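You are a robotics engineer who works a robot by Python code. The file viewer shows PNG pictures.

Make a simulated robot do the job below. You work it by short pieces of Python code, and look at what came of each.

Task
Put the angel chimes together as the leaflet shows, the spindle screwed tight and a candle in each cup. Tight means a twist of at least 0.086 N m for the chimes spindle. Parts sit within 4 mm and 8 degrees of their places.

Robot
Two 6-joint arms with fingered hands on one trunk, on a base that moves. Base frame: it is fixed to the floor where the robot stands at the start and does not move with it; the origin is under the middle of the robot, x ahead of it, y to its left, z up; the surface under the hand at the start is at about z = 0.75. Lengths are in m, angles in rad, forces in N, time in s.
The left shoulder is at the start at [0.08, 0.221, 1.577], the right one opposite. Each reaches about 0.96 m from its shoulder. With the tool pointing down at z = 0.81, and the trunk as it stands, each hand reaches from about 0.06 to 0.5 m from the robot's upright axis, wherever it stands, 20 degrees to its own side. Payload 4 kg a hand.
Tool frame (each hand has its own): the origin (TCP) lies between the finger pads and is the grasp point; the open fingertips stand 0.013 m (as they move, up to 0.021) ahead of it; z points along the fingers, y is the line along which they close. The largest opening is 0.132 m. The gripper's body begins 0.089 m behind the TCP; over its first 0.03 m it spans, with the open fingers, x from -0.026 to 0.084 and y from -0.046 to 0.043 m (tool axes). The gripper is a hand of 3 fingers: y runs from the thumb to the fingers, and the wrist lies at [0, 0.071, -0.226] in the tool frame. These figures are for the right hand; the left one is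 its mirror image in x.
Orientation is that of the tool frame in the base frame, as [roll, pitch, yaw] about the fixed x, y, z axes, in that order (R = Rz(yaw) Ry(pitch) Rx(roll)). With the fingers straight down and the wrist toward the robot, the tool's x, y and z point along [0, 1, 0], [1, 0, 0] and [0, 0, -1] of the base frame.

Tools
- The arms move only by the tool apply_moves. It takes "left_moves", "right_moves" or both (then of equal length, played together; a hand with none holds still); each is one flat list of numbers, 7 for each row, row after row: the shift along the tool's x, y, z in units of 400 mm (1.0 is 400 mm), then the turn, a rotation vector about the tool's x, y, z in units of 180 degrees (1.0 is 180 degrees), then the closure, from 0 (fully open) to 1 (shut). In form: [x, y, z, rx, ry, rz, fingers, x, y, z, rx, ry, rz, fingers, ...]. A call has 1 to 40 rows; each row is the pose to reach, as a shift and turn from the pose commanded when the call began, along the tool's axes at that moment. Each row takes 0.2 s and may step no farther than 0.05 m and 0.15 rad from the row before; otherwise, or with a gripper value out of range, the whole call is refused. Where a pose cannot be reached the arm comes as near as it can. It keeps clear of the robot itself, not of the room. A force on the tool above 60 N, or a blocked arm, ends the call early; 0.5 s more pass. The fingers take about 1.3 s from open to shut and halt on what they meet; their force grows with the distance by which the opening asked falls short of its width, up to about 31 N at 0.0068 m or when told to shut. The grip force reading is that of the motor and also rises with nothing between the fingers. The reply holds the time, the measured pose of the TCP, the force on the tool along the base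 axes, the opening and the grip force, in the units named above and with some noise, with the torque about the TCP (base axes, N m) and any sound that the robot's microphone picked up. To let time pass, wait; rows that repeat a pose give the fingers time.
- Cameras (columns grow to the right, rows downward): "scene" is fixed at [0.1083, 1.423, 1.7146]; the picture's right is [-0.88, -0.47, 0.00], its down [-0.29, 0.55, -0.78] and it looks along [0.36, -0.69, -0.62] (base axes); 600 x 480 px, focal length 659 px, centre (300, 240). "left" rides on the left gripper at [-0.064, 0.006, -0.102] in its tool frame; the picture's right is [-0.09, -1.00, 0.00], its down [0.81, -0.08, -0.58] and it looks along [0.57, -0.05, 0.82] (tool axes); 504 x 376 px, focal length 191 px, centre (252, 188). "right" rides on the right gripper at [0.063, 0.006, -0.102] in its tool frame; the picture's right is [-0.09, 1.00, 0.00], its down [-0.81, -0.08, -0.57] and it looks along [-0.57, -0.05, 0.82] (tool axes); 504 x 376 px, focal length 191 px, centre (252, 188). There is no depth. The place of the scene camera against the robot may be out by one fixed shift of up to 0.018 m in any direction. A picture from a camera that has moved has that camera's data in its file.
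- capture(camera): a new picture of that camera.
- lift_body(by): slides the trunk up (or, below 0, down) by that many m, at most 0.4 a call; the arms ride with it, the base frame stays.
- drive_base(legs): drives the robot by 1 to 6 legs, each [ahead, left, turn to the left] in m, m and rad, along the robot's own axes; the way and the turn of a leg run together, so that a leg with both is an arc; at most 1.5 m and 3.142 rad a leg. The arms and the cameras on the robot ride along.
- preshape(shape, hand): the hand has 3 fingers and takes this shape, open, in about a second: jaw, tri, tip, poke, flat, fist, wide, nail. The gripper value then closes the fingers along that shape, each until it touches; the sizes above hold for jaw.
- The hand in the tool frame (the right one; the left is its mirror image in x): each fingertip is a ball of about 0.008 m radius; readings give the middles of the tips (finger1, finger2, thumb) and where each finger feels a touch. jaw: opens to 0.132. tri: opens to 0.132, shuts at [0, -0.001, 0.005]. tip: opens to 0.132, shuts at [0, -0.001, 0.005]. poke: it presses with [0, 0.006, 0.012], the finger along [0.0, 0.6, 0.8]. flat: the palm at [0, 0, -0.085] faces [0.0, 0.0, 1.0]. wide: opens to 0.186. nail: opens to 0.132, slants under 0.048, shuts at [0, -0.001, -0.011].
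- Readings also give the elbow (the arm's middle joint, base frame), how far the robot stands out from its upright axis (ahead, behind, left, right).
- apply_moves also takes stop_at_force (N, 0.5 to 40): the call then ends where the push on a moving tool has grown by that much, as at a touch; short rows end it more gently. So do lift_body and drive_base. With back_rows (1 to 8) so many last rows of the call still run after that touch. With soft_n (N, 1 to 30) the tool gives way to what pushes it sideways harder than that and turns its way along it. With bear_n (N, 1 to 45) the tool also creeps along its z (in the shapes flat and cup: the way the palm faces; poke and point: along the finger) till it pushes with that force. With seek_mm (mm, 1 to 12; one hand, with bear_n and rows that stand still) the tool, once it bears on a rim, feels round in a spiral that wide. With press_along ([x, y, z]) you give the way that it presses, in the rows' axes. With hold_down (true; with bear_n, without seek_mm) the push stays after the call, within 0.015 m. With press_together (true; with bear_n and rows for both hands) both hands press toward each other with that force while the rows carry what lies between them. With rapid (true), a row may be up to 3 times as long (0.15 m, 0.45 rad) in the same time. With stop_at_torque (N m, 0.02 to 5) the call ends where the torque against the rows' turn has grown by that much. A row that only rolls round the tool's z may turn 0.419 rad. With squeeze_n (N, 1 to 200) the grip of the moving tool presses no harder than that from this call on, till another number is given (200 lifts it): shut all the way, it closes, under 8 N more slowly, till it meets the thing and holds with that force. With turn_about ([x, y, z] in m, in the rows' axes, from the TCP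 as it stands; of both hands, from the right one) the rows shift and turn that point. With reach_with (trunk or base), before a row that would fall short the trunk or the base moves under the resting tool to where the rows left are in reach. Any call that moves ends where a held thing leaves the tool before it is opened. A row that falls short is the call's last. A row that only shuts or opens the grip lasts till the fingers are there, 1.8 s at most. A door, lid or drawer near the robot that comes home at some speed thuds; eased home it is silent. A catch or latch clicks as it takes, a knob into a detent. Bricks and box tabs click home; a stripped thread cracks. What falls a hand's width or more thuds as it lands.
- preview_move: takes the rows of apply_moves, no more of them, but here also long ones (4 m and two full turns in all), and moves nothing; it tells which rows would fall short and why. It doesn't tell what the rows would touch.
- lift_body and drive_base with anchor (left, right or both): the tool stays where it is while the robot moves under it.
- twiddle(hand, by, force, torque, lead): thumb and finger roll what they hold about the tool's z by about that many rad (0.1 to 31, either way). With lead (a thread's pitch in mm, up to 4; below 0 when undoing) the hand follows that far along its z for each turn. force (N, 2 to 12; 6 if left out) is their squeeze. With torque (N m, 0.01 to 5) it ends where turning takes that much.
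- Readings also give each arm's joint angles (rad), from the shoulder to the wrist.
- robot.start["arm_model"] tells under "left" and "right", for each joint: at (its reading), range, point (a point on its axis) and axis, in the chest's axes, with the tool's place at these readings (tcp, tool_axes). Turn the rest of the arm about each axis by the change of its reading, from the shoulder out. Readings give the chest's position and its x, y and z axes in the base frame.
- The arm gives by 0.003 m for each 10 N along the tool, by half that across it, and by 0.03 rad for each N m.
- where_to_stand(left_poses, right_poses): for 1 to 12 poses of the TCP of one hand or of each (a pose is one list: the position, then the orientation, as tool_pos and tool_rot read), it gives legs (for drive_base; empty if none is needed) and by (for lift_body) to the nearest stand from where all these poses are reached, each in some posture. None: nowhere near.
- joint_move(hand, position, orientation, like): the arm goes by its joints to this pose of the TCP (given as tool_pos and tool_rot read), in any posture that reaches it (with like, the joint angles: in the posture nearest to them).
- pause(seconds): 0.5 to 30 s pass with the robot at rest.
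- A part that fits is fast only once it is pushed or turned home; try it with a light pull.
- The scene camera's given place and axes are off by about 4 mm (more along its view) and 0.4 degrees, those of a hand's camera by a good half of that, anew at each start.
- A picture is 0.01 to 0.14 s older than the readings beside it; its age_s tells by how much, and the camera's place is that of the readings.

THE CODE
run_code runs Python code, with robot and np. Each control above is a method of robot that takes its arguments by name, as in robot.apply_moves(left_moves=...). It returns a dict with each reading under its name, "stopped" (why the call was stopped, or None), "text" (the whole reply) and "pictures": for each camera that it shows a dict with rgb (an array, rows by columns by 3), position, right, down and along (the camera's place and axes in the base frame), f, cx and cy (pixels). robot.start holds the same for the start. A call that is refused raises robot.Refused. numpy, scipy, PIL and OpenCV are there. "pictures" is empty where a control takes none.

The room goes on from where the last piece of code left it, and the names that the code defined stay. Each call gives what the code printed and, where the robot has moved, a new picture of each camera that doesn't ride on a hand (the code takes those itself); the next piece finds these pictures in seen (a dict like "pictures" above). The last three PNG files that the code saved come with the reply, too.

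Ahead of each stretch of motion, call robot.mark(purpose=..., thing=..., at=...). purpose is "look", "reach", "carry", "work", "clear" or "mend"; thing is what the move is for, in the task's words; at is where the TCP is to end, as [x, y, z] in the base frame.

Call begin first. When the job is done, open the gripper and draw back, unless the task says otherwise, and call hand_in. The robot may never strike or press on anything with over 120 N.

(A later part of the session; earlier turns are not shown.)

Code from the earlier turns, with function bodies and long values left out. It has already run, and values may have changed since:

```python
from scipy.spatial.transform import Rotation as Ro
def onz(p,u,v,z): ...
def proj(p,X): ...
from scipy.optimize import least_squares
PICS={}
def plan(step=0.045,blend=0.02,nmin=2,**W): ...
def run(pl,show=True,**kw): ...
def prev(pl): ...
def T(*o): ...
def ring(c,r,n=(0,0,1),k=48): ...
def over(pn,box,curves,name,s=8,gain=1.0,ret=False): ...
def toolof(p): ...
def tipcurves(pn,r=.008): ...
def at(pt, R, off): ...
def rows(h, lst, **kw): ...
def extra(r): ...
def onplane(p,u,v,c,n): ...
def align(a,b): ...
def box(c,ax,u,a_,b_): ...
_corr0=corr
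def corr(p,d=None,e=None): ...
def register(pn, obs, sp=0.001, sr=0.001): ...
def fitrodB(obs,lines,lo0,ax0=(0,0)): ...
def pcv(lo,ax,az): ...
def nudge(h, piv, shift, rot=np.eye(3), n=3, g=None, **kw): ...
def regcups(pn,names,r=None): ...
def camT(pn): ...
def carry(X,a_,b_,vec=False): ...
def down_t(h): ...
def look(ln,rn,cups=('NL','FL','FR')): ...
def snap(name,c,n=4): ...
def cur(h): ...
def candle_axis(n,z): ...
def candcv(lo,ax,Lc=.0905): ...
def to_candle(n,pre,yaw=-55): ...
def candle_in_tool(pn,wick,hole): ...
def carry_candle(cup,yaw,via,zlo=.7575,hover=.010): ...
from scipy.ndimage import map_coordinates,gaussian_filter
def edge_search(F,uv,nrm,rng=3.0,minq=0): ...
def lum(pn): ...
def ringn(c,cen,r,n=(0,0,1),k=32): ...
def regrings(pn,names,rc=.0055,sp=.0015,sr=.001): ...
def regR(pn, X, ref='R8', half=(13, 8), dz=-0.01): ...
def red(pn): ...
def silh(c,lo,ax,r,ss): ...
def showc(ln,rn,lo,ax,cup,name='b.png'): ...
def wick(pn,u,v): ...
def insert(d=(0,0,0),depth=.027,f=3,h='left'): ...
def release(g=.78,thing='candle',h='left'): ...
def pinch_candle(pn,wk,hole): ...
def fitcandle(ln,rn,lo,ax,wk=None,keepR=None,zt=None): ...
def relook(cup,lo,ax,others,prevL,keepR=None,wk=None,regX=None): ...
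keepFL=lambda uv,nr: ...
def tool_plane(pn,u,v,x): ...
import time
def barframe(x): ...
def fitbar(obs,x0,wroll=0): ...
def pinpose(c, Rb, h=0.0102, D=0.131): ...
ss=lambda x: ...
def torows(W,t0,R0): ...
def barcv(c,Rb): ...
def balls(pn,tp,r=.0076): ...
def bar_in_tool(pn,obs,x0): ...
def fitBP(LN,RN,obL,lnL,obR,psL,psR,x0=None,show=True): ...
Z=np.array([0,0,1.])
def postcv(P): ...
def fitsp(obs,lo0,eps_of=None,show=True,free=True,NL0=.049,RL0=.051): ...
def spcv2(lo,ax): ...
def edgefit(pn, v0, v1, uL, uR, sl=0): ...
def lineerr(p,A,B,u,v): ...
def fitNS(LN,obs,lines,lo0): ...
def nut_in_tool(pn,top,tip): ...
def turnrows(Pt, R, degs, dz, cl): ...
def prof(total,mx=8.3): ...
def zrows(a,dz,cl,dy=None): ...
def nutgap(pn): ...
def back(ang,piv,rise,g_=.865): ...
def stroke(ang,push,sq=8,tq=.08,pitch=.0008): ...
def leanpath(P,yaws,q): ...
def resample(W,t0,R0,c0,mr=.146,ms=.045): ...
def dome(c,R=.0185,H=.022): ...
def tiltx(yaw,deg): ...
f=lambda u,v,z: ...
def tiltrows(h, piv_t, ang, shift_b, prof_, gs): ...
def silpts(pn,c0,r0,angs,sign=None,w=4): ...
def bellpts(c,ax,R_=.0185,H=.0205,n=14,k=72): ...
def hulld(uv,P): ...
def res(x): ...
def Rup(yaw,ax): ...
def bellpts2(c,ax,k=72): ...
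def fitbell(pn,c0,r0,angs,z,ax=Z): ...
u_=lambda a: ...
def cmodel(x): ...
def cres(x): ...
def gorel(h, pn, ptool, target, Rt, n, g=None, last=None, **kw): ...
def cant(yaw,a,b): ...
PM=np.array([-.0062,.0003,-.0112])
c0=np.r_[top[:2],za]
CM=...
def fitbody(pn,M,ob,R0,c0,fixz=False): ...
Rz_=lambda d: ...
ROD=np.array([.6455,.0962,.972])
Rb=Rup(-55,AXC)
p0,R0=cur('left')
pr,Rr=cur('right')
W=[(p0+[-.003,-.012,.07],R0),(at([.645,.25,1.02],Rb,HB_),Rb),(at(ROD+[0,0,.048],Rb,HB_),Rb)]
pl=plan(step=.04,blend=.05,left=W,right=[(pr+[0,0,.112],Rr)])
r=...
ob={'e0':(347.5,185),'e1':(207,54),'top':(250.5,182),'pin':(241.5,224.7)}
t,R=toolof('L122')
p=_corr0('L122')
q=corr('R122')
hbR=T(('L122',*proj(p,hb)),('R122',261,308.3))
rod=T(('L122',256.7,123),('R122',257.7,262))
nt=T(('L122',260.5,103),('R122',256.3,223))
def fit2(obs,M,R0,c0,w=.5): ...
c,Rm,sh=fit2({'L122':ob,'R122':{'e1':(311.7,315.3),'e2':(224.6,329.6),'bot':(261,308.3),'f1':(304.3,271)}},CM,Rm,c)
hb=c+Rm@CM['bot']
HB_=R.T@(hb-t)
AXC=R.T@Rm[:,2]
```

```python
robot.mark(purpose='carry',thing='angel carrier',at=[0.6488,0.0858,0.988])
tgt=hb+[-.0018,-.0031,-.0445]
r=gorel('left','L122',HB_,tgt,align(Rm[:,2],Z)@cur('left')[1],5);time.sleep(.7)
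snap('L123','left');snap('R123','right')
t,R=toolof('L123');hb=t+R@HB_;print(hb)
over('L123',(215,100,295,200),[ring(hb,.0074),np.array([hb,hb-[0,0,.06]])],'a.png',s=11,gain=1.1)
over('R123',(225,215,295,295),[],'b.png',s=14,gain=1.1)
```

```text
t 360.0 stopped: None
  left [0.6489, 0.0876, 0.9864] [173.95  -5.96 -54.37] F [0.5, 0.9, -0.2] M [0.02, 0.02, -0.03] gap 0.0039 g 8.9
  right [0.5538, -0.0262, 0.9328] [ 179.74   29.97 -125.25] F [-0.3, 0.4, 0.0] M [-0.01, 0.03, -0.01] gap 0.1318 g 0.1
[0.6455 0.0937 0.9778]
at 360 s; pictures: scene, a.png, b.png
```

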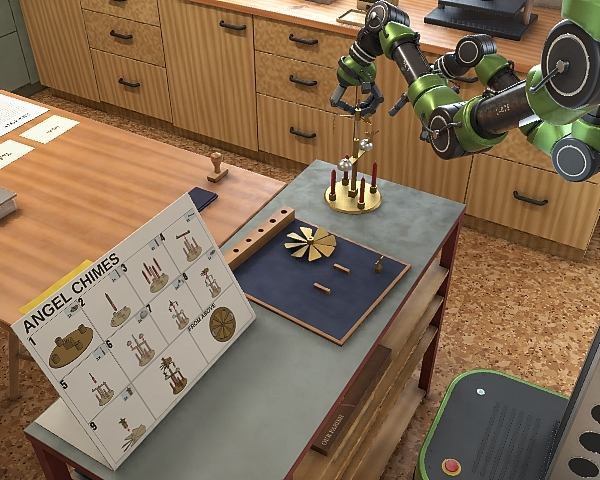

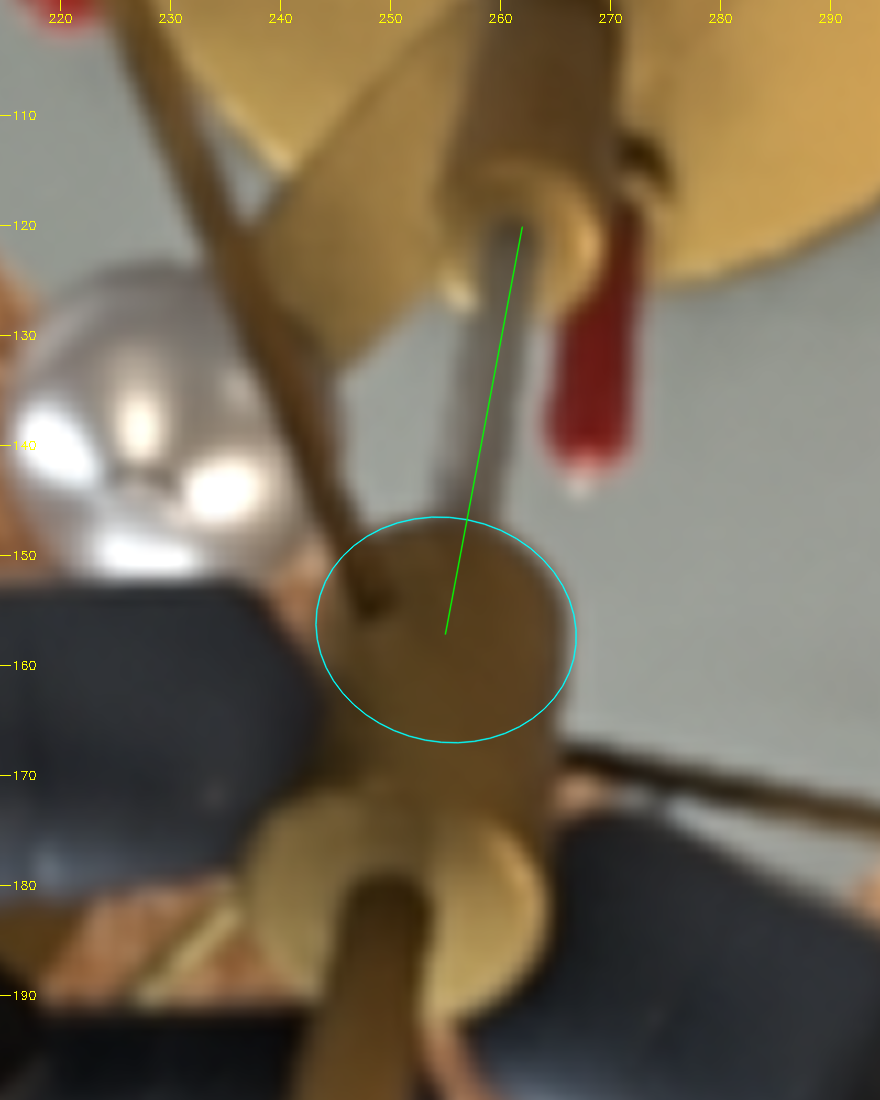

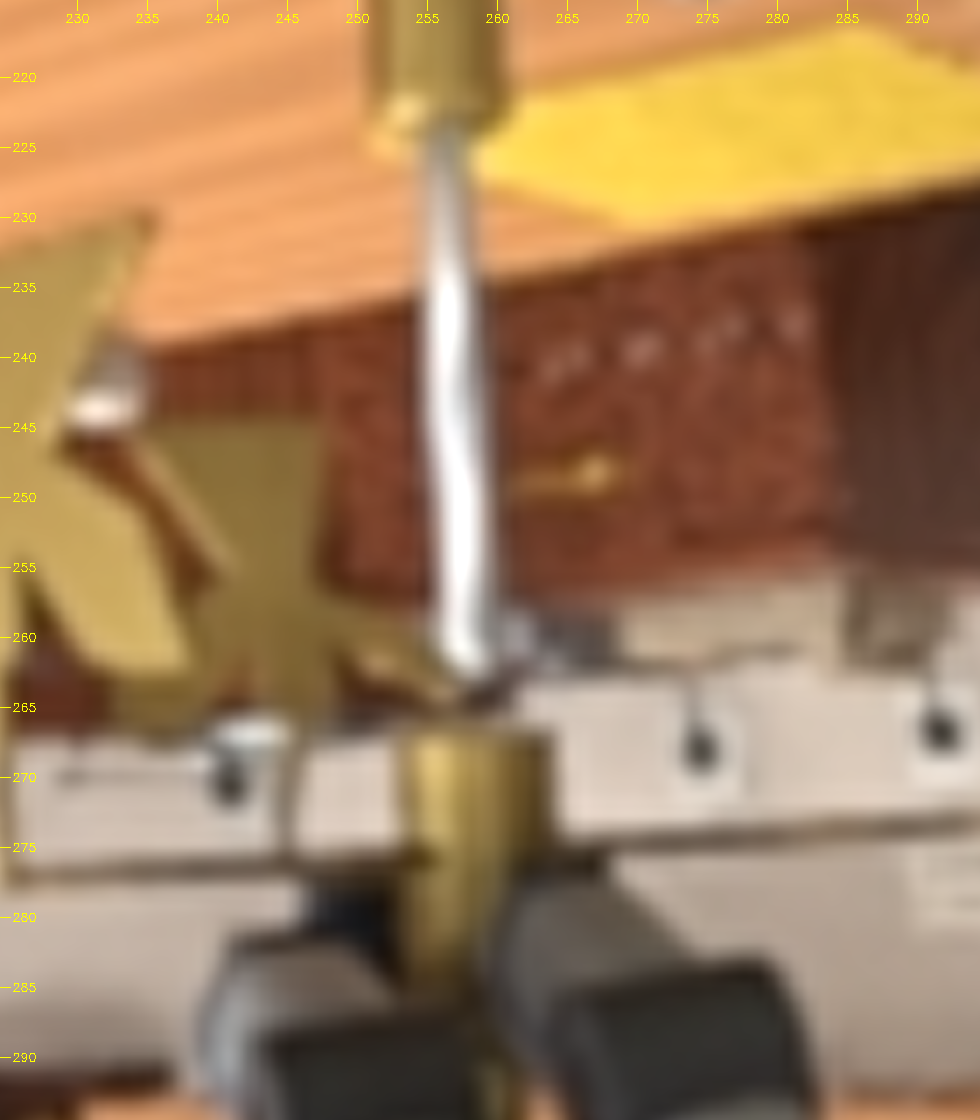

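```python
robot.mark(purpose='carry',thing='angel carrier',at=[0.6489,0.0874,0.962])
d=np.array([0,-.0003,0]);z0=cur('left')[0][2]
r=rows('left',[(d-[0,0,z],1.0) for z in np.arange(.003,.031,.003)],stop_at_force=2);time.sleep(.7);extra(r)
snap('L124','left');snap('R124','right');print('down',z0-cur('left')[0][2])
over('L124',(150,40,380,250),[],'a.png',s=5,gain=1.1)
over('R124',(200,180,320,300),[],'b.png',s=10,gain=1.1)
```

```text
t 362.7 stopped: stopped in row 10 (left hand): the force on the tool changed by as much as was asked; the commanded pose now lies on the row's line, as far along as the tool got
  left [0.6486, 0.0867, 0.9593] [173.95  -5.84 -54.37] F [-0.8, 0.1, 0.2] M [0.02, 0.0, -0.01] gap 0.0036 g 8.6
  right [0.554, -0.0263, 0.9327] [ 179.74   29.97 -125.25] F [-1.0, 0.4, 0.2] M [0.0, -0.03, 0.01] gap 0.1318 g 0.1
   left_fingertips [[-0.0116, 0.0108, -0.0108], [0.0122, 0.003, -0.0132], [0.0005, -0.0133, -0.0125]]
   left_touch [[-0.009, 0.0053, -0.0088], None, [-0.0031, -0.0067, -0.0119]]
   right_fingertips [[0.0129, 0.0738, 0.0045], [-0.0122, 0.0744, 0.0051], [-0.0008, -0.0755, 0.004]]
   left joints allow a turn about the tool's z of [1.047, -1.396]
   stopped in row 10 (left hand) the force on the tool changed by as much as was asked; the commanded pose now lies on the row's line, as far along as the tool got
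down 0.027050525917966972
at 363 s; pictures: scene, a.png, b.png
```

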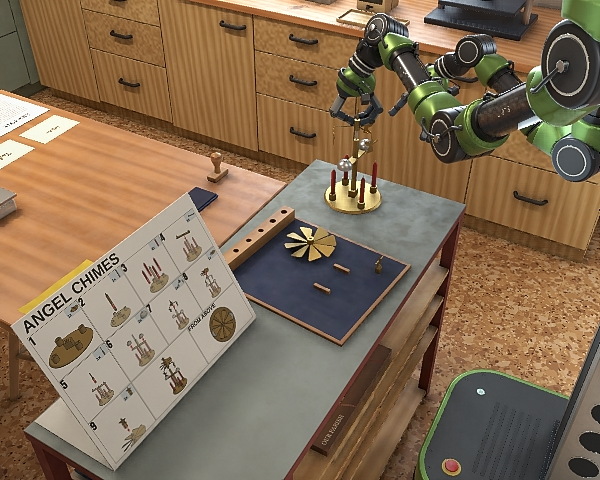

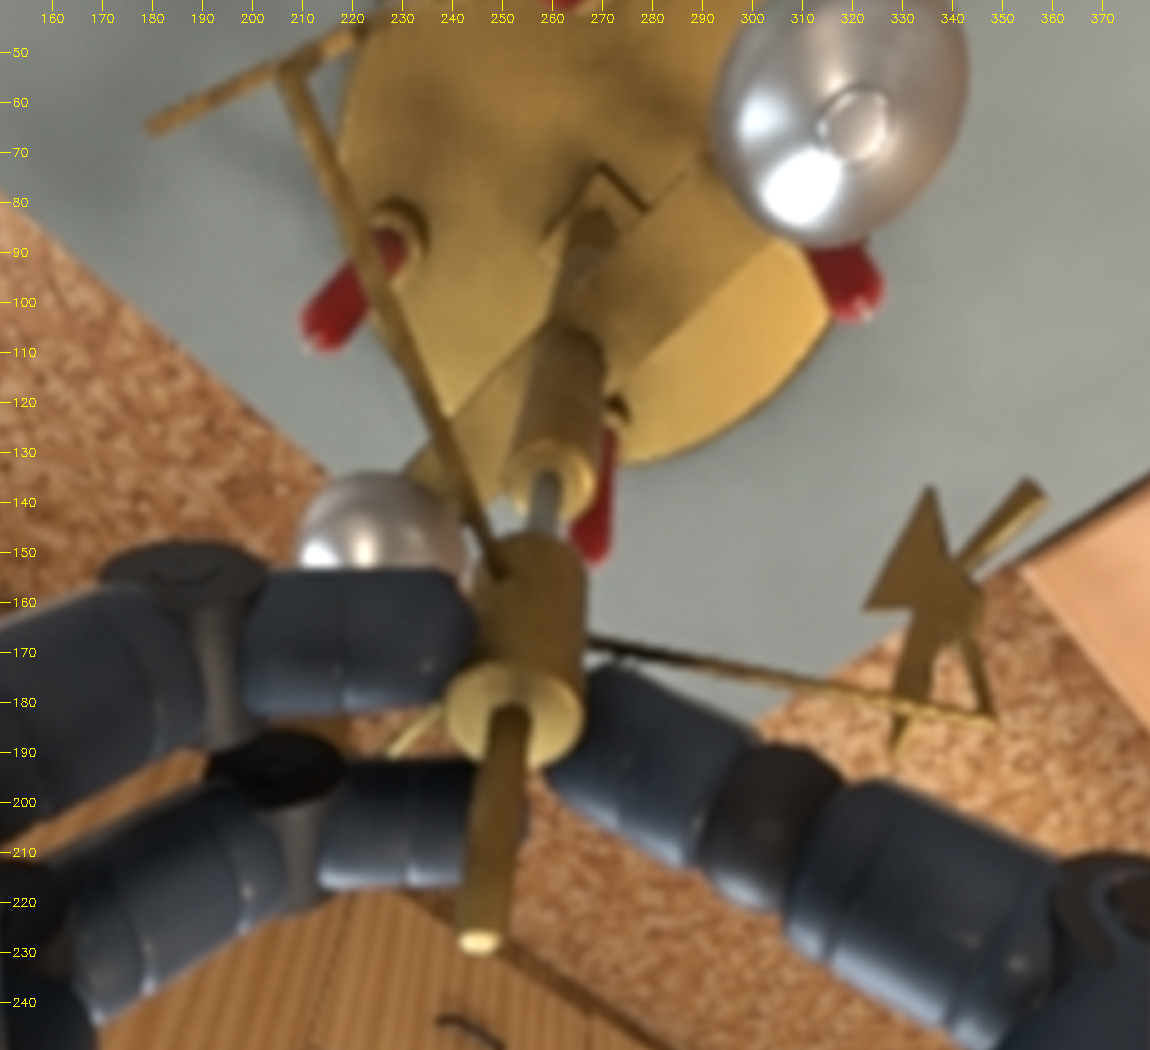

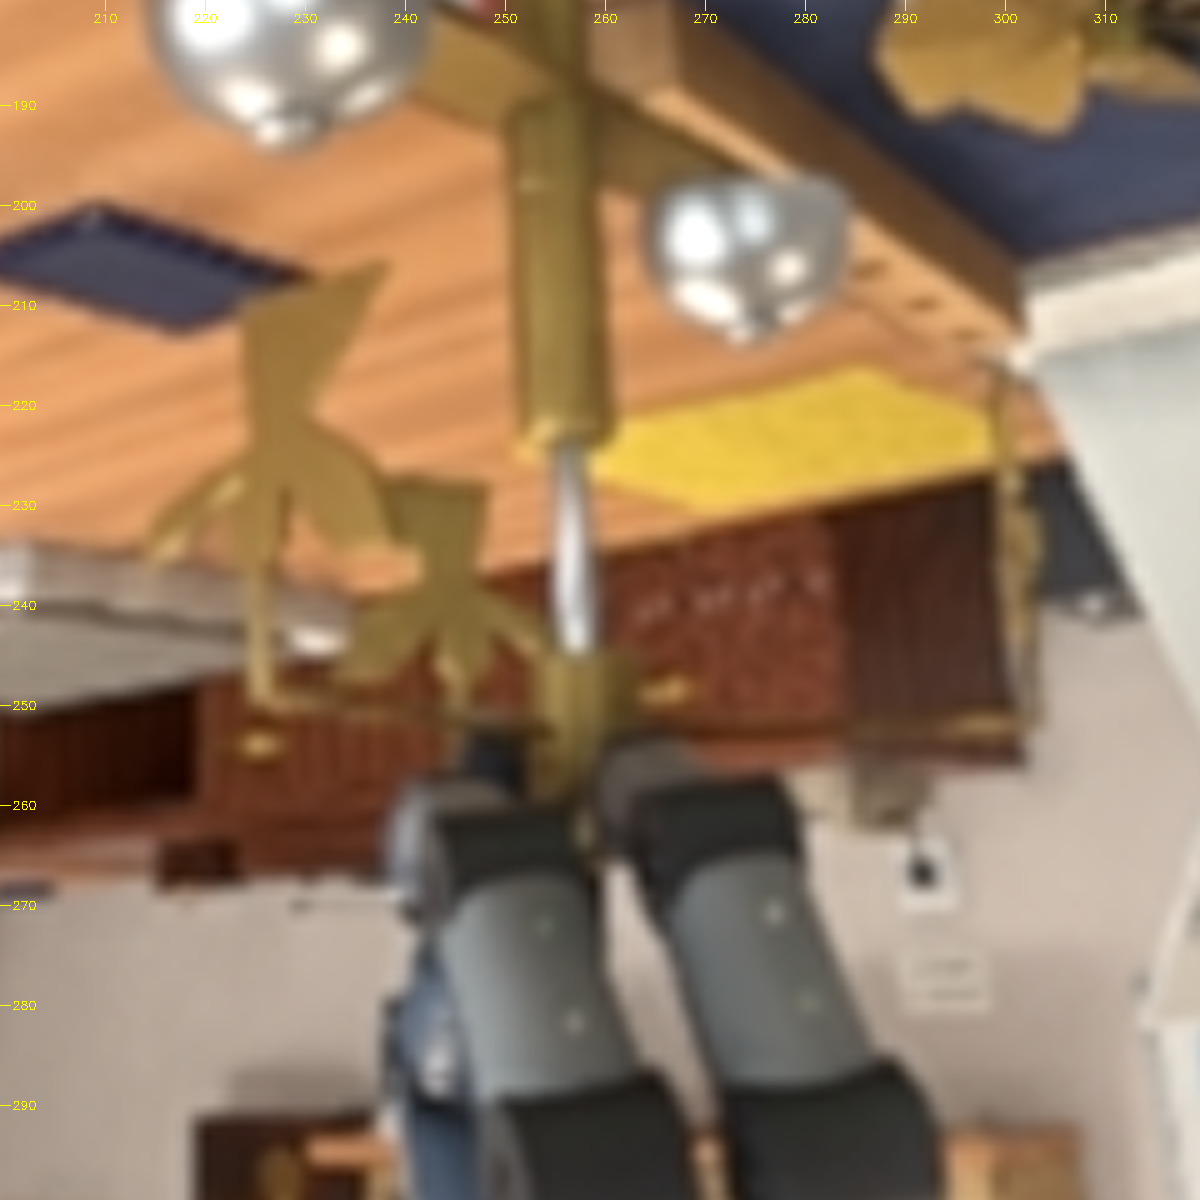

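```python
p0,R0=cur('left')
robot.mark(purpose='clear',thing='angel carrier',at=(p0+[0,0,.06]).tolist())
r=rows('left',[([0,0,0],.76)]);extra(r)
FAN=np.array([.646,.335,.782])
hov=at(FAN+[0,0,.045],-50,PM)
W=[(p0+[0,0,.068],R0,.76),(np.array([.65,.255,1.02]),-52,.76),(hov+[0,0,.04],-50,.76),(hov,-50,.76)]
pl=plan(step=.045,blend=.025,left=W);r=prev(pl)
if 'every row is in reach' in r['text']:
    robot.mark(purpose='reach',thing='fan',at=hov.tolist())
    r=run(pl);time.sleep(.7);extra(r);snap('L125','left');snap('R125','right');snap('S41','scene')
    over('L125',(150,40,350,240),[FAN],'a.png',s=7,gain=1.1)
    over('R125',(200,180,320,310),[],'b.png',s=10,gain=1.1)
```

```text
t 364.0 stopped: None
  left [0.6489, 0.0866, 0.9594] [173.95  -5.84 -54.37] F [0.2, -0.3, -0.3] M [-0.01, 0.0, -0.04] gap 0.0313 g 0.1
  right [0.5538, -0.0262, 0.9328] [ 179.74   29.97 -125.25] F [-0.1, 0.2, 0.4] M [-0.01, 0.0, -0.01] gap 0.1318 g 0.0
   left_mean force [-0.14, -0.09, 0.33]
   left_fingertips [[-0.0121, 0.0228, -0.011], [0.0122, 0.0226, -0.0108], [0.0003, -0.0248, -0.0111]]
   right_mean force [0.0, 0.12, 0.05]
   right_fingertips [[0.0129, 0.0738, 0.0045], [-0.0122, 0.0744, 0.0051], [-0.0008, -0.0755, 0.004]]
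   left joints allow a turn about the tool's z of [1.047, -1.396]
[15] every row is in reach
left fingertips at the last pose, as now bent (base frame): [[0.626, 0.325, 0.828], [0.641, 0.307, 0.828], [0.67, 0.347, 0.829]]
t 367.5 stopped: None
  left [0.6518, 0.3312, 0.8166] [-179.97    0.23  -50.13] F [0.7, 0.4, 0.2] M [0.03, 0.02, -0.03] gap 0.0317 g 0.0
  right [0.5539, -0.0258, 0.9329] [ 179.74   29.97 -125.25] F [0.3, -0.1, -0.9] M [0.02, -0.02, 0.01] gap 0.1318 g 0.0
   left_fingertips [[-0.0121, 0.0228, -0.011], [0.0109, 0.024, -0.0101], [0.0003, -0.0248, -0.0111]]
   right_fingertips [[0.0129, 0.0738, 0.0045], [-0.0122, 0.0744, 0.0051], [-0.0008, -0.0755, 0.004]]
   left joints allow a turn about the tool's z of [0.873, -1.222]
at 367 s; pictures: scene, a.png, b.png
```

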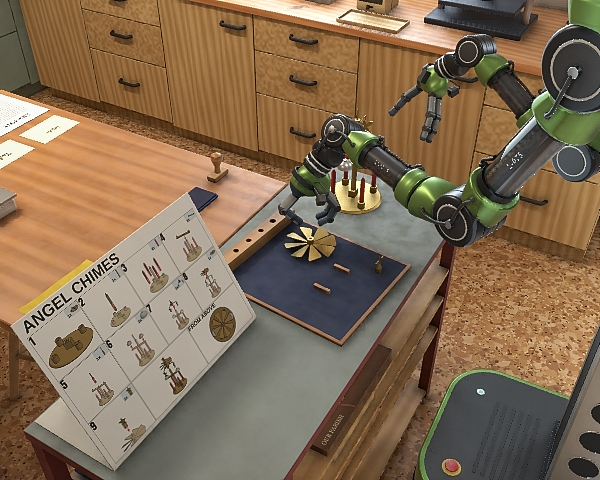

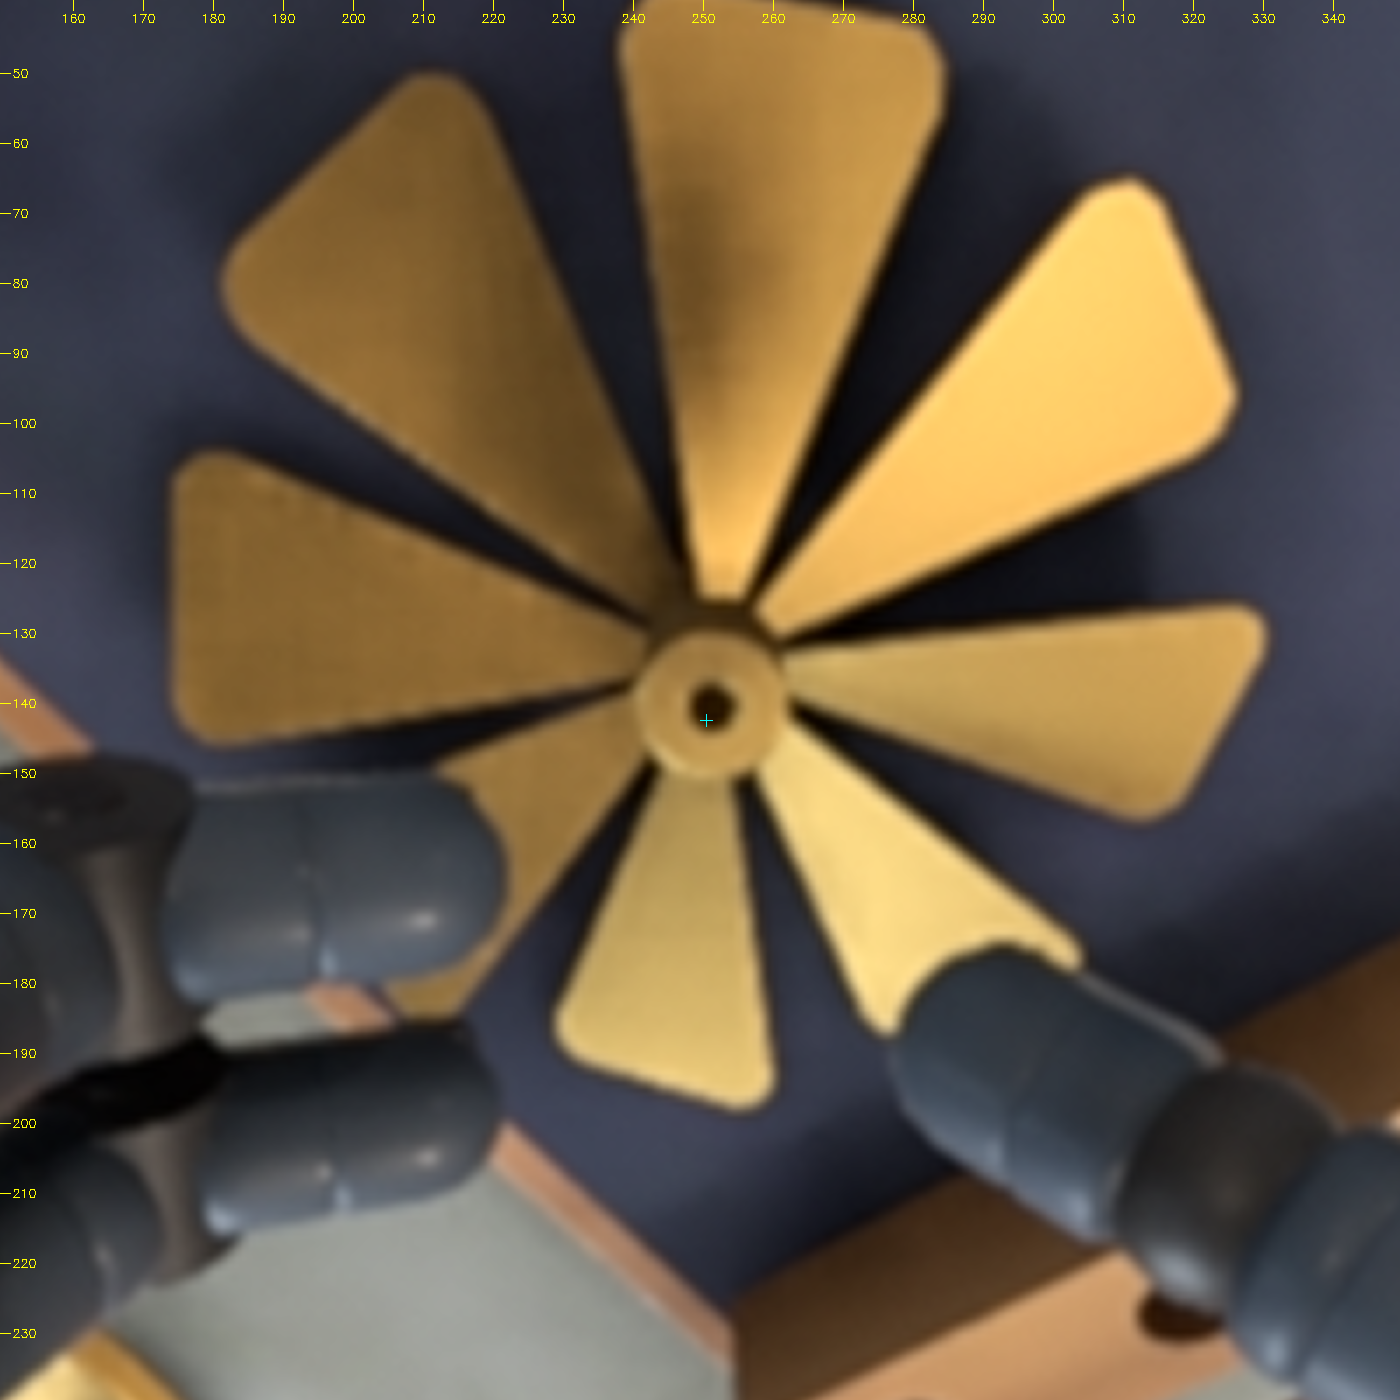

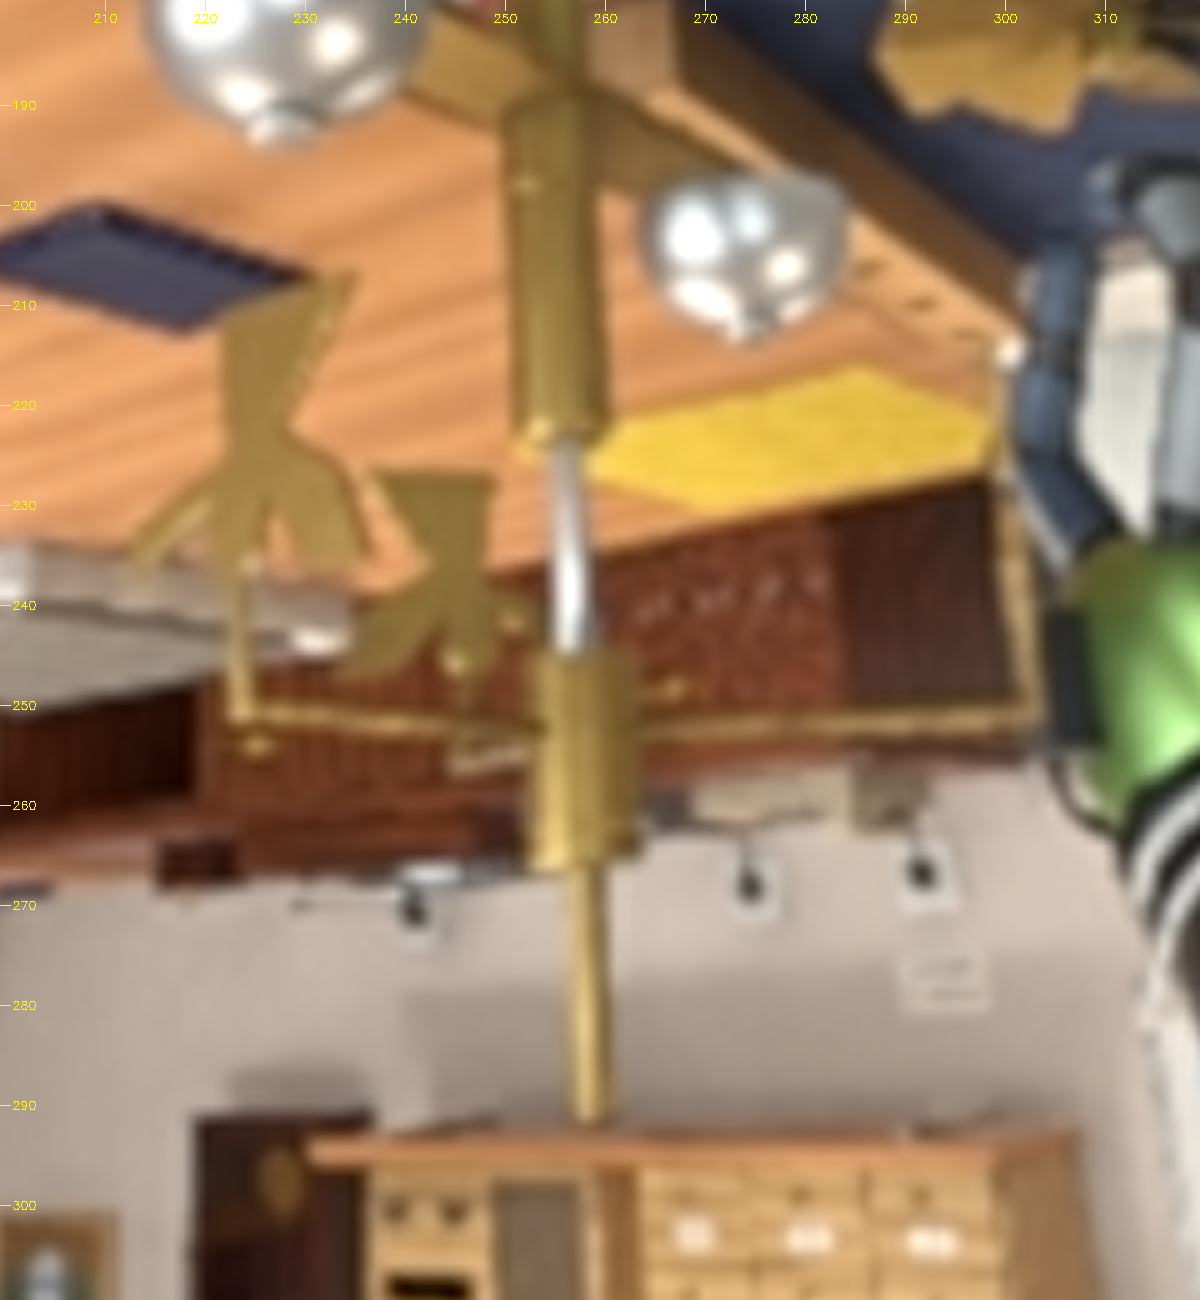

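```python
over('L109',(220,225,345,300),[],'a.png',s=11,gain=1.0)
over('L98',(240,245,350,320),[],'b.png',s=12,gain=1.0)
p=_corr0('L125')
BL=[((237,37.5),(287,44)),((311,61),(329,101)),((333,125.5),(316,159)),((306,175),(275,189.5)),((260.5,199),(227.5,189.5)),None,((174.5,147.5),(174,101)),((177.5,82),(213.5,46))]
def fanpt(c,a,r_,w,th): return c+r_*u_(a)+w*(np.cos(th)*u_(a-np.pi/2)+np.sin(th)*Z)
def fres(x):
    o=[];c=np.array([x[0],x[1],.770])
    for k,b in enumerate(BL):
        if b is None: continue
        a=x[2]-k*np.pi/4
        o+=[proj(p,fanpt(c,a,x[3],-x[4],x[5]))-b[0],proj(p,fanpt(c,a,x[3],x[4],x[5]))-b[1]]
    return np.concatenate(o)
s=least_squares(fres,[.646,.335,np.radians(125),.06,.017,.3],x_scale=[.001,.001,.01,.001,.001,.01]);print(s.x,np.degrees(s.x[[2,5]]),fres(s.x).round(1))
XF=s.x.copy()
for z in [.778,.780,.782,.784]: print(z,onz(p,251,140.3,z))
for z in [.768,.770,.772]: print('root',z,np.linalg.norm(onz(p,252.5,125,z)[:2]-XF[:2]))
print(T(('L125',251,140.3),('L109',293,277.5),('L98',296,294),('S41',310,237.8)))
```

```text
[ 0.6452  0.3366  2.2361  0.0594  0.0165 -0.2494] [128.1215 -14.2907] [-0.2 -1.2  0.6  1.1 -0.6 -0.6 -0.9  0.1 -0.4 -0.1 -0.  -0.3  0.6  2.   0.6  0.1 -0.3 -0.9  0.1  0.3  0.6 -0.7  0.2  1.  -0.4  0.1  0.3 -0.4]
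0.778 [0.6462 0.3353 0.778 ]
0.78 [0.6456 0.3359 0.78  ]
0.782 [0.6451 0.3364 0.782 ]
0.784 [0.6445 0.337  0.784 ]
root 0.768 0.007004967640012659
root 0.77 0.007614396241283692
root 0.772 0.008224880448331124
(array([0.6447, 0.3363, 0.7828]), [[-0.5, 0.2], [0.5, -0.2], [0.1, 0.4], [0.2, 0.2]])
at 367 s; pictures: a.png, b.png
```

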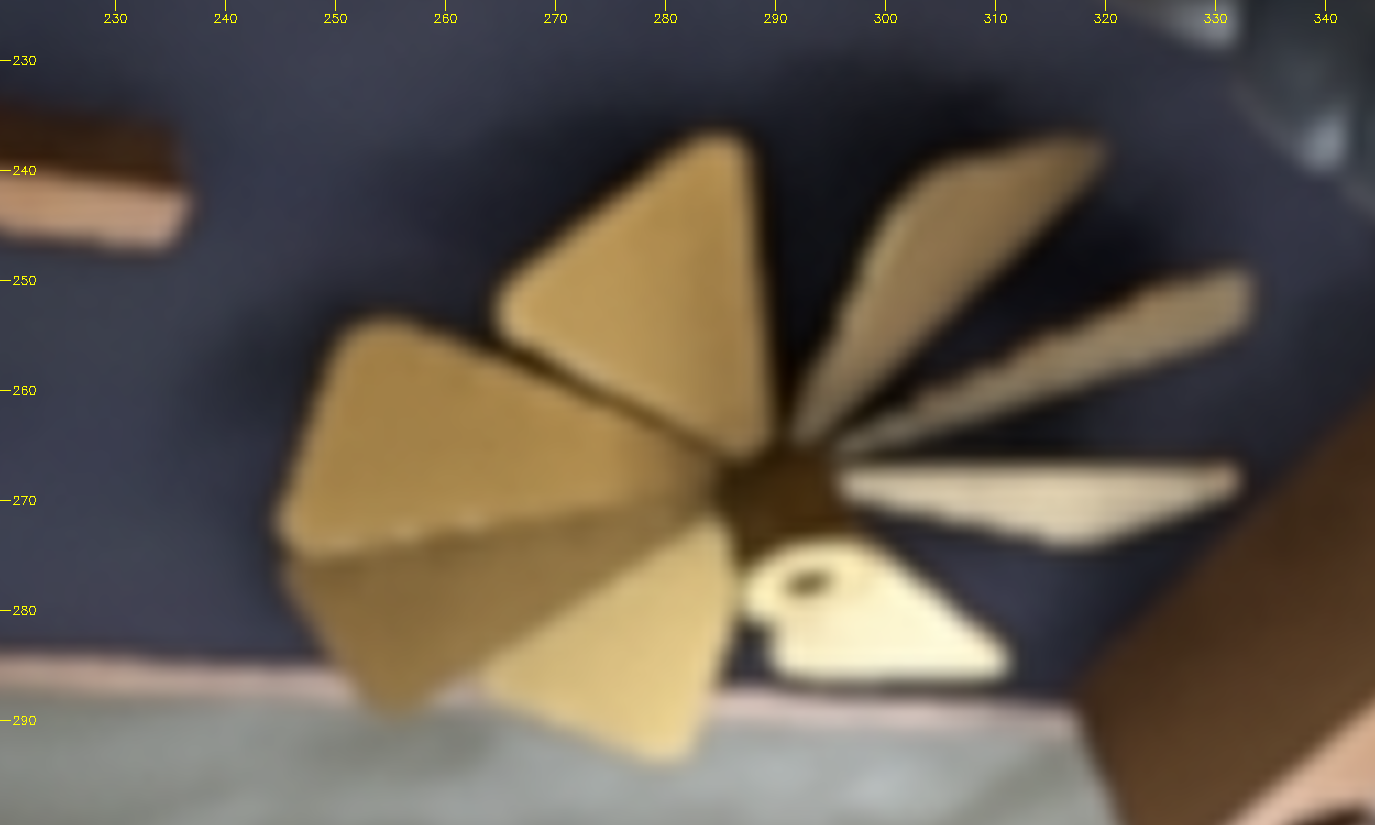

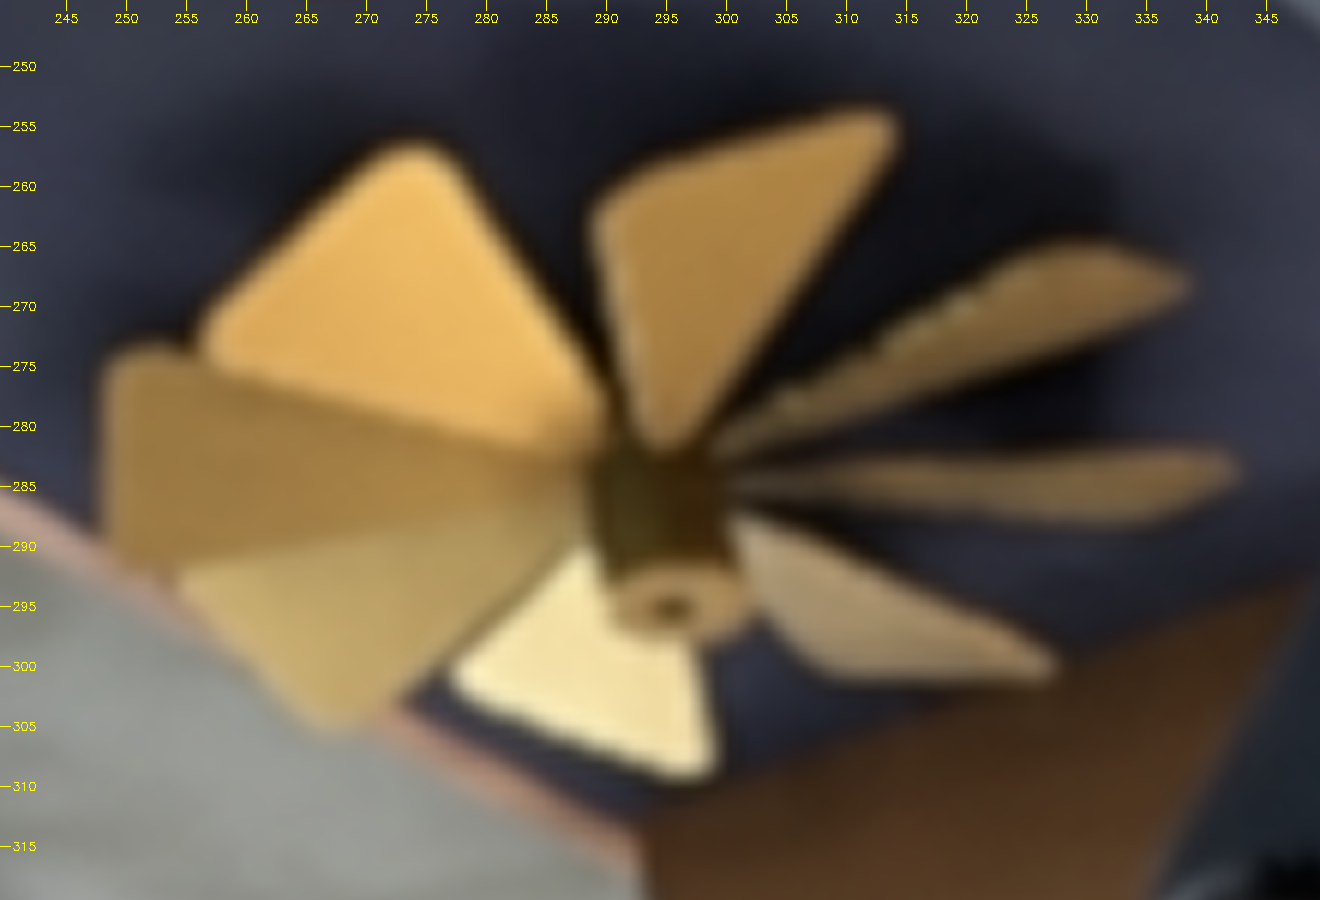

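```python
ftop=np.array([.6450,.3364,.7825])
robot.mark(purpose='reach',thing='fan',at=at(ftop-[0,0,.0015],cant(-50,-3,4),PM).tolist())
r=gorel('left','L125',PM,ftop+[0,0,.0035],cant(-50,-3,4),5,g=.845)
r=rows('left',[([0,0,-z],.845) for z in [.0015,.003,.0045,.006,.0075,.009]],stop_at_force=2)
time.sleep(.6);extra(r);snap('L126','left')
over('L126',(120,40,400,270),tipcurves('L126'),'a.png',s=5,gain=1.1)
over('L126',(210,140,300,220),tipcurves('L126'),'b.png',s=12,gain=1.1)
```

```text
t 369.5 stopped: None
  left [0.6493, 0.3329, 0.7744] [177.16  -4.13 -50.02] F [0.3, -0.1, -0.4] M [-0.01, -0.03, -0.02] gap 0.0202 g 0.1
  right [0.5538, -0.0258, 0.9329] [ 179.74   29.97 -125.25] F [-1.0, -0.2, -0.2] M [-0.02, 0.0, -0.02] gap 0.1318 g 0.1
t 371.1 stopped: stopped in row 6 (left hand): the force on the tool changed by as much as was asked; the commanded pose now lies on the row's line, as far along as the tool got
  left [0.6498, 0.3306, 0.7705] [177.16  -4.13 -50.02] F [0.1, -0.4, 0.1] M [0.04, 0.0, 0.0] gap 0.0204 g 0.0
  right [0.554, -0.0258, 0.9328] [ 179.74   29.97 -125.25] F [0.0, 0.2, -0.6] M [0.02, -0.01, 0.0] gap 0.1318 g 0.0
   left_fingertips [[-0.0123, 0.0182, -0.0106], [0.0119, 0.0193, -0.0099], [0.0004, -0.0187, -0.0123]]
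   left_touch [None, None, [0.0017, -0.018, -0.0015]]
   right_fingertips [[0.0129, 0.0738, 0.0045], [-0.0122, 0.0744, 0.0051], [-0.0008, -0.0755, 0.004]]
   left joints allow a turn about the tool's z of [0.873, -5.236]
   stopped in row 6 (left hand) the force on the tool changed by as much as was asked; the commanded pose now lies on the row's line, as far along as the tool got
at 371 s; pictures: scene, a.png, b.png
```

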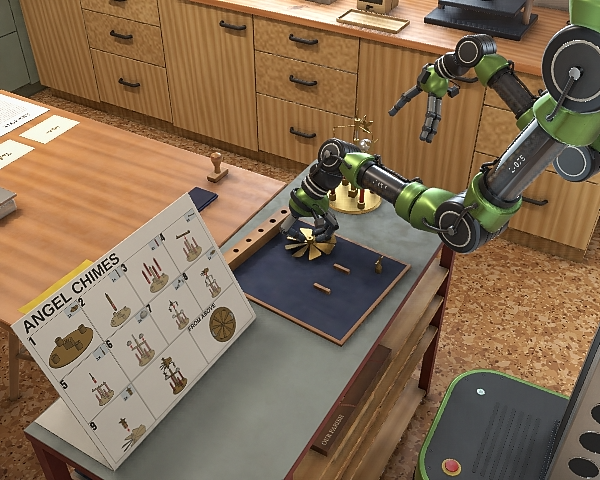

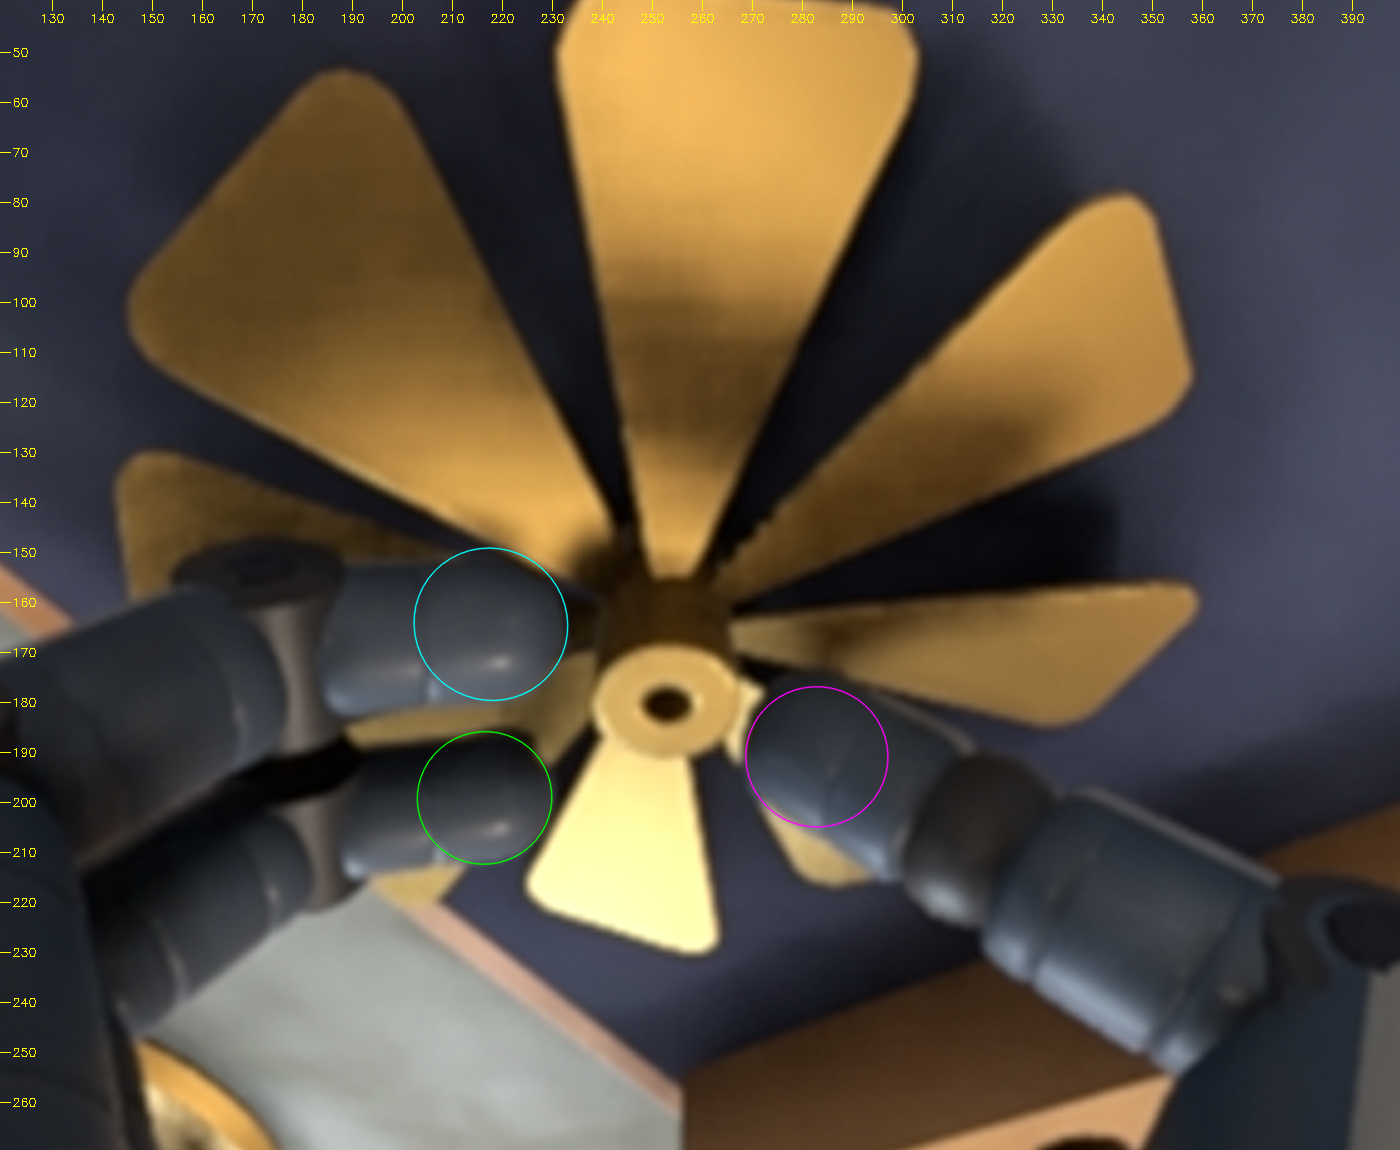

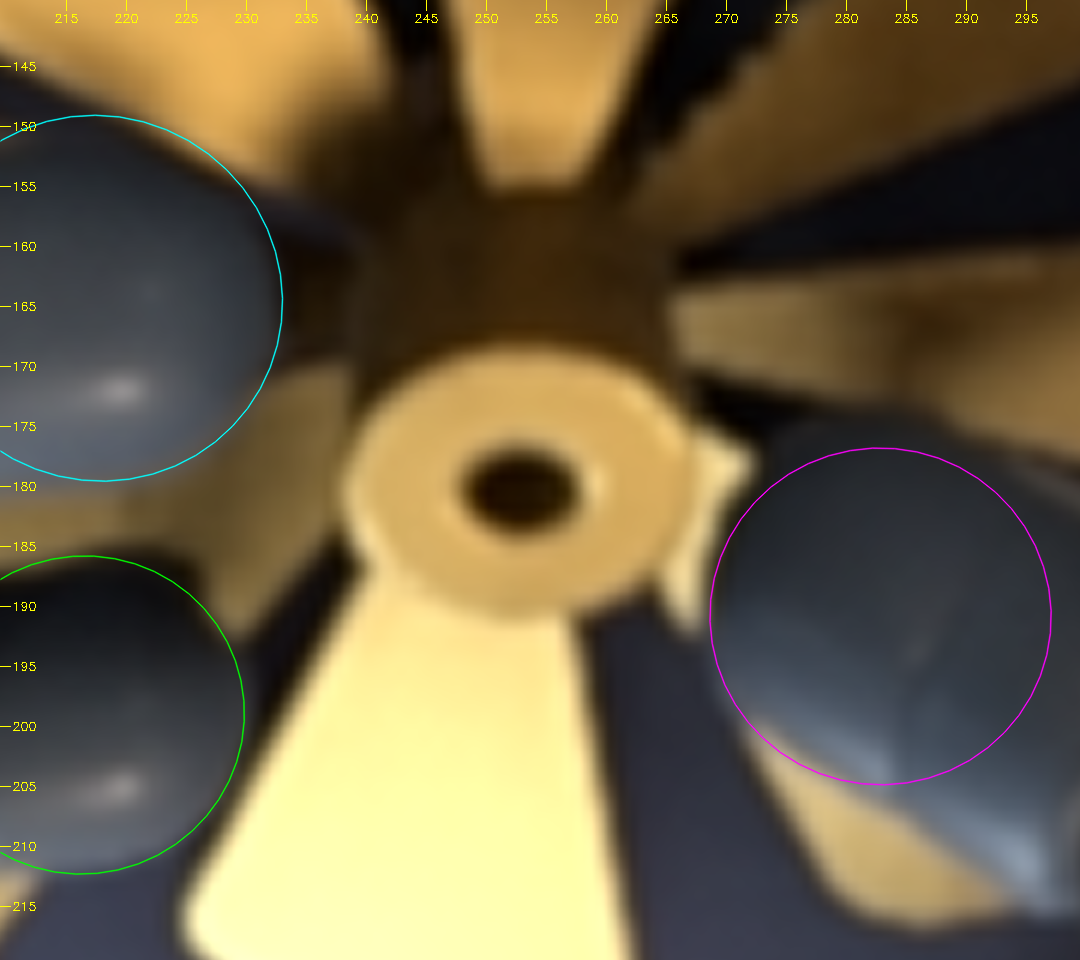

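```python
def fanedges(sh):
    r1,w0,w1,th=sh;E=[]
    for k in range(8):
        a=-k*np.pi/4;f=lambda r_,w:fanpt(np.zeros(3),a,r_,w,th);wr=lambda r_:w0+(w1-w0)*(r_-.008)/(r1-.008)
        for sg in (-1,1):
            for r_ in np.linspace(.022,r1-.008,6): E.append((f(r_,sg*wr(r_)),f(r_+.001,sg*wr(r_+.001)),f(r_,sg*(wr(r_)-.002))))
        for w in np.linspace(-.009,.009,4): E.append((f(r1,w),f(r1,w+.001),f(r1-.002,w)))
    return np.array(E)
def yellow(pn):
    a=PICS[pn]['rgb'].astype(float);return gaussian_filter((a[...,0]+a[...,1])/2-a[...,2],.5)
def fitfan(pn,c,Rm,sh,fitshape=False,it=5,top=None,mask=None,ws=(5,3,2,2,1.5),img=None):
    p=_corr0(pn);Y=lum(pn) if img is None else img;Yc=yellow(pn);sh=np.array(sh,float)
    for w in ws[:it]:
        E=fanedges(sh);P=proj(p,(c+E@Rm.T));tg=P[:,1]-P[:,0];tg/=np.linalg.norm(tg,axis=1)[:,None];n=np.c_[-tg[:,1],tg[:,0]];n*=np.sign(((P[:,0]-P[:,2])*n).sum(1))[:,None]
        ts=np.arange(-w,w+.01,.1);Q=P[:,0,None]+ts[None,:,None]*n[:,None]
        S=map_coordinates(Y,[Q[...,1],Q[...,0]],order=3,mode='nearest');G=-np.gradient(S,axis=1)*10;k=G.argmax(1);i=np.arange(len(k));T_=Q[i,k]
        yi=map_coordinates(Yc,(T_-2.5*n).T[::-1],order=1);yo=map_coordinates(Yc,(T_+2.5*n).T[::-1],order=1)
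        ok=(G[i,k]>6)&(k>0)&(k<len(ts)-1)&(yi>25)&(yo<yi-15)
        if mask is not None: ok&=~mask(T_)
        def rs(x):
            R_=Ro.from_rotvec(x[3:6]).as_matrix()@Rm;E_=fanedges(sh+x[6:])[:,0] if fitshape else E[:,0]
            o=((proj(p,c+x[:3]+E_@R_.T)-T_)*n).sum(1)[ok]
            if top is not None: o=np.r_[o,3*(proj(p,c+x[:3]+R_[:,2]*FTOP)-top)]
            if fitshape: o=np.r_[o,x[2]*1e5]
            return o
        s=least_squares(rs,np.zeros(10 if fitshape else 6),x_scale=[.001]*3+[.01]*3+([.001]*3+[.01] if fitshape else []),loss='soft_l1',f_scale=.3)
        c=c+s.x[:3];Rm=Ro.from_rotvec(s.x[3:6]).as_matrix()@Rm
        if fitshape: sh=sh+s.x[6:]
    print(pn,'n',ok.sum(),'rms',np.median(np.abs(rs(s.x))).round(2));return c,Rm,sh
FTOP=.0122
fm=lambda T_:((T_[:,0]<232)&(T_[:,1]>145)&(T_[:,1]<218))|((T_[:,0]>262)&(T_[:,1]>170+np.maximum(0,T_[:,0]-295)*.5))
cf,Rf,SH=fitfan('L125',np.r_[XF[:2],.7703],Rz_(np.degrees(XF[2])),[.0594,.002,.0165,-.25],True,mask=fm);print(cf,Rf[:,2],SH)
print(proj(_corr0('L125'),cf+Rf[:,2]*FTOP))
t,R=toolof('L126')
c2,R2,_=fitfan('L126',cf,Rf,SH,mask=fm,top=(252.8,180),ws=(9,5,3,2,1.5));print(c2,R2[:,2],'top in tool',R.T@(c2+R2[:,2]*FTOP-t),'axis',R.T@R2[:,2])
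E=fanedges(SH)[:,0]@R2.T+c2
over('L126',(120,20,400,270),list(E),'a.png',s=5,gain=1.1)
for a in PICS['L126']['tips']: print(R2.T@(t+R@a-c2)-[0,0,FTOP])
```

```text
L125 n 104 rms 0.09
[0.6451 0.3368 0.7703] [-0.004   0.0046  1.    ] [ 0.0598  0.0029  0.0172 -0.304 ]
[251.3534 140.0545]
L126 n 74 rms 0.2
[0.6434 0.3374 0.7711] [0.1143 0.0173 0.9933] top in tool [-0.0065 -0.001  -0.0132] axis [ 0.1304 -0.0487 -0.9903]
[ 0.0049  0.0192 -0.0042]
[-0.0192  0.0197 -0.0018]
[-0.0064 -0.0178  0.0009]
at 371 s; pictures: a.png
```

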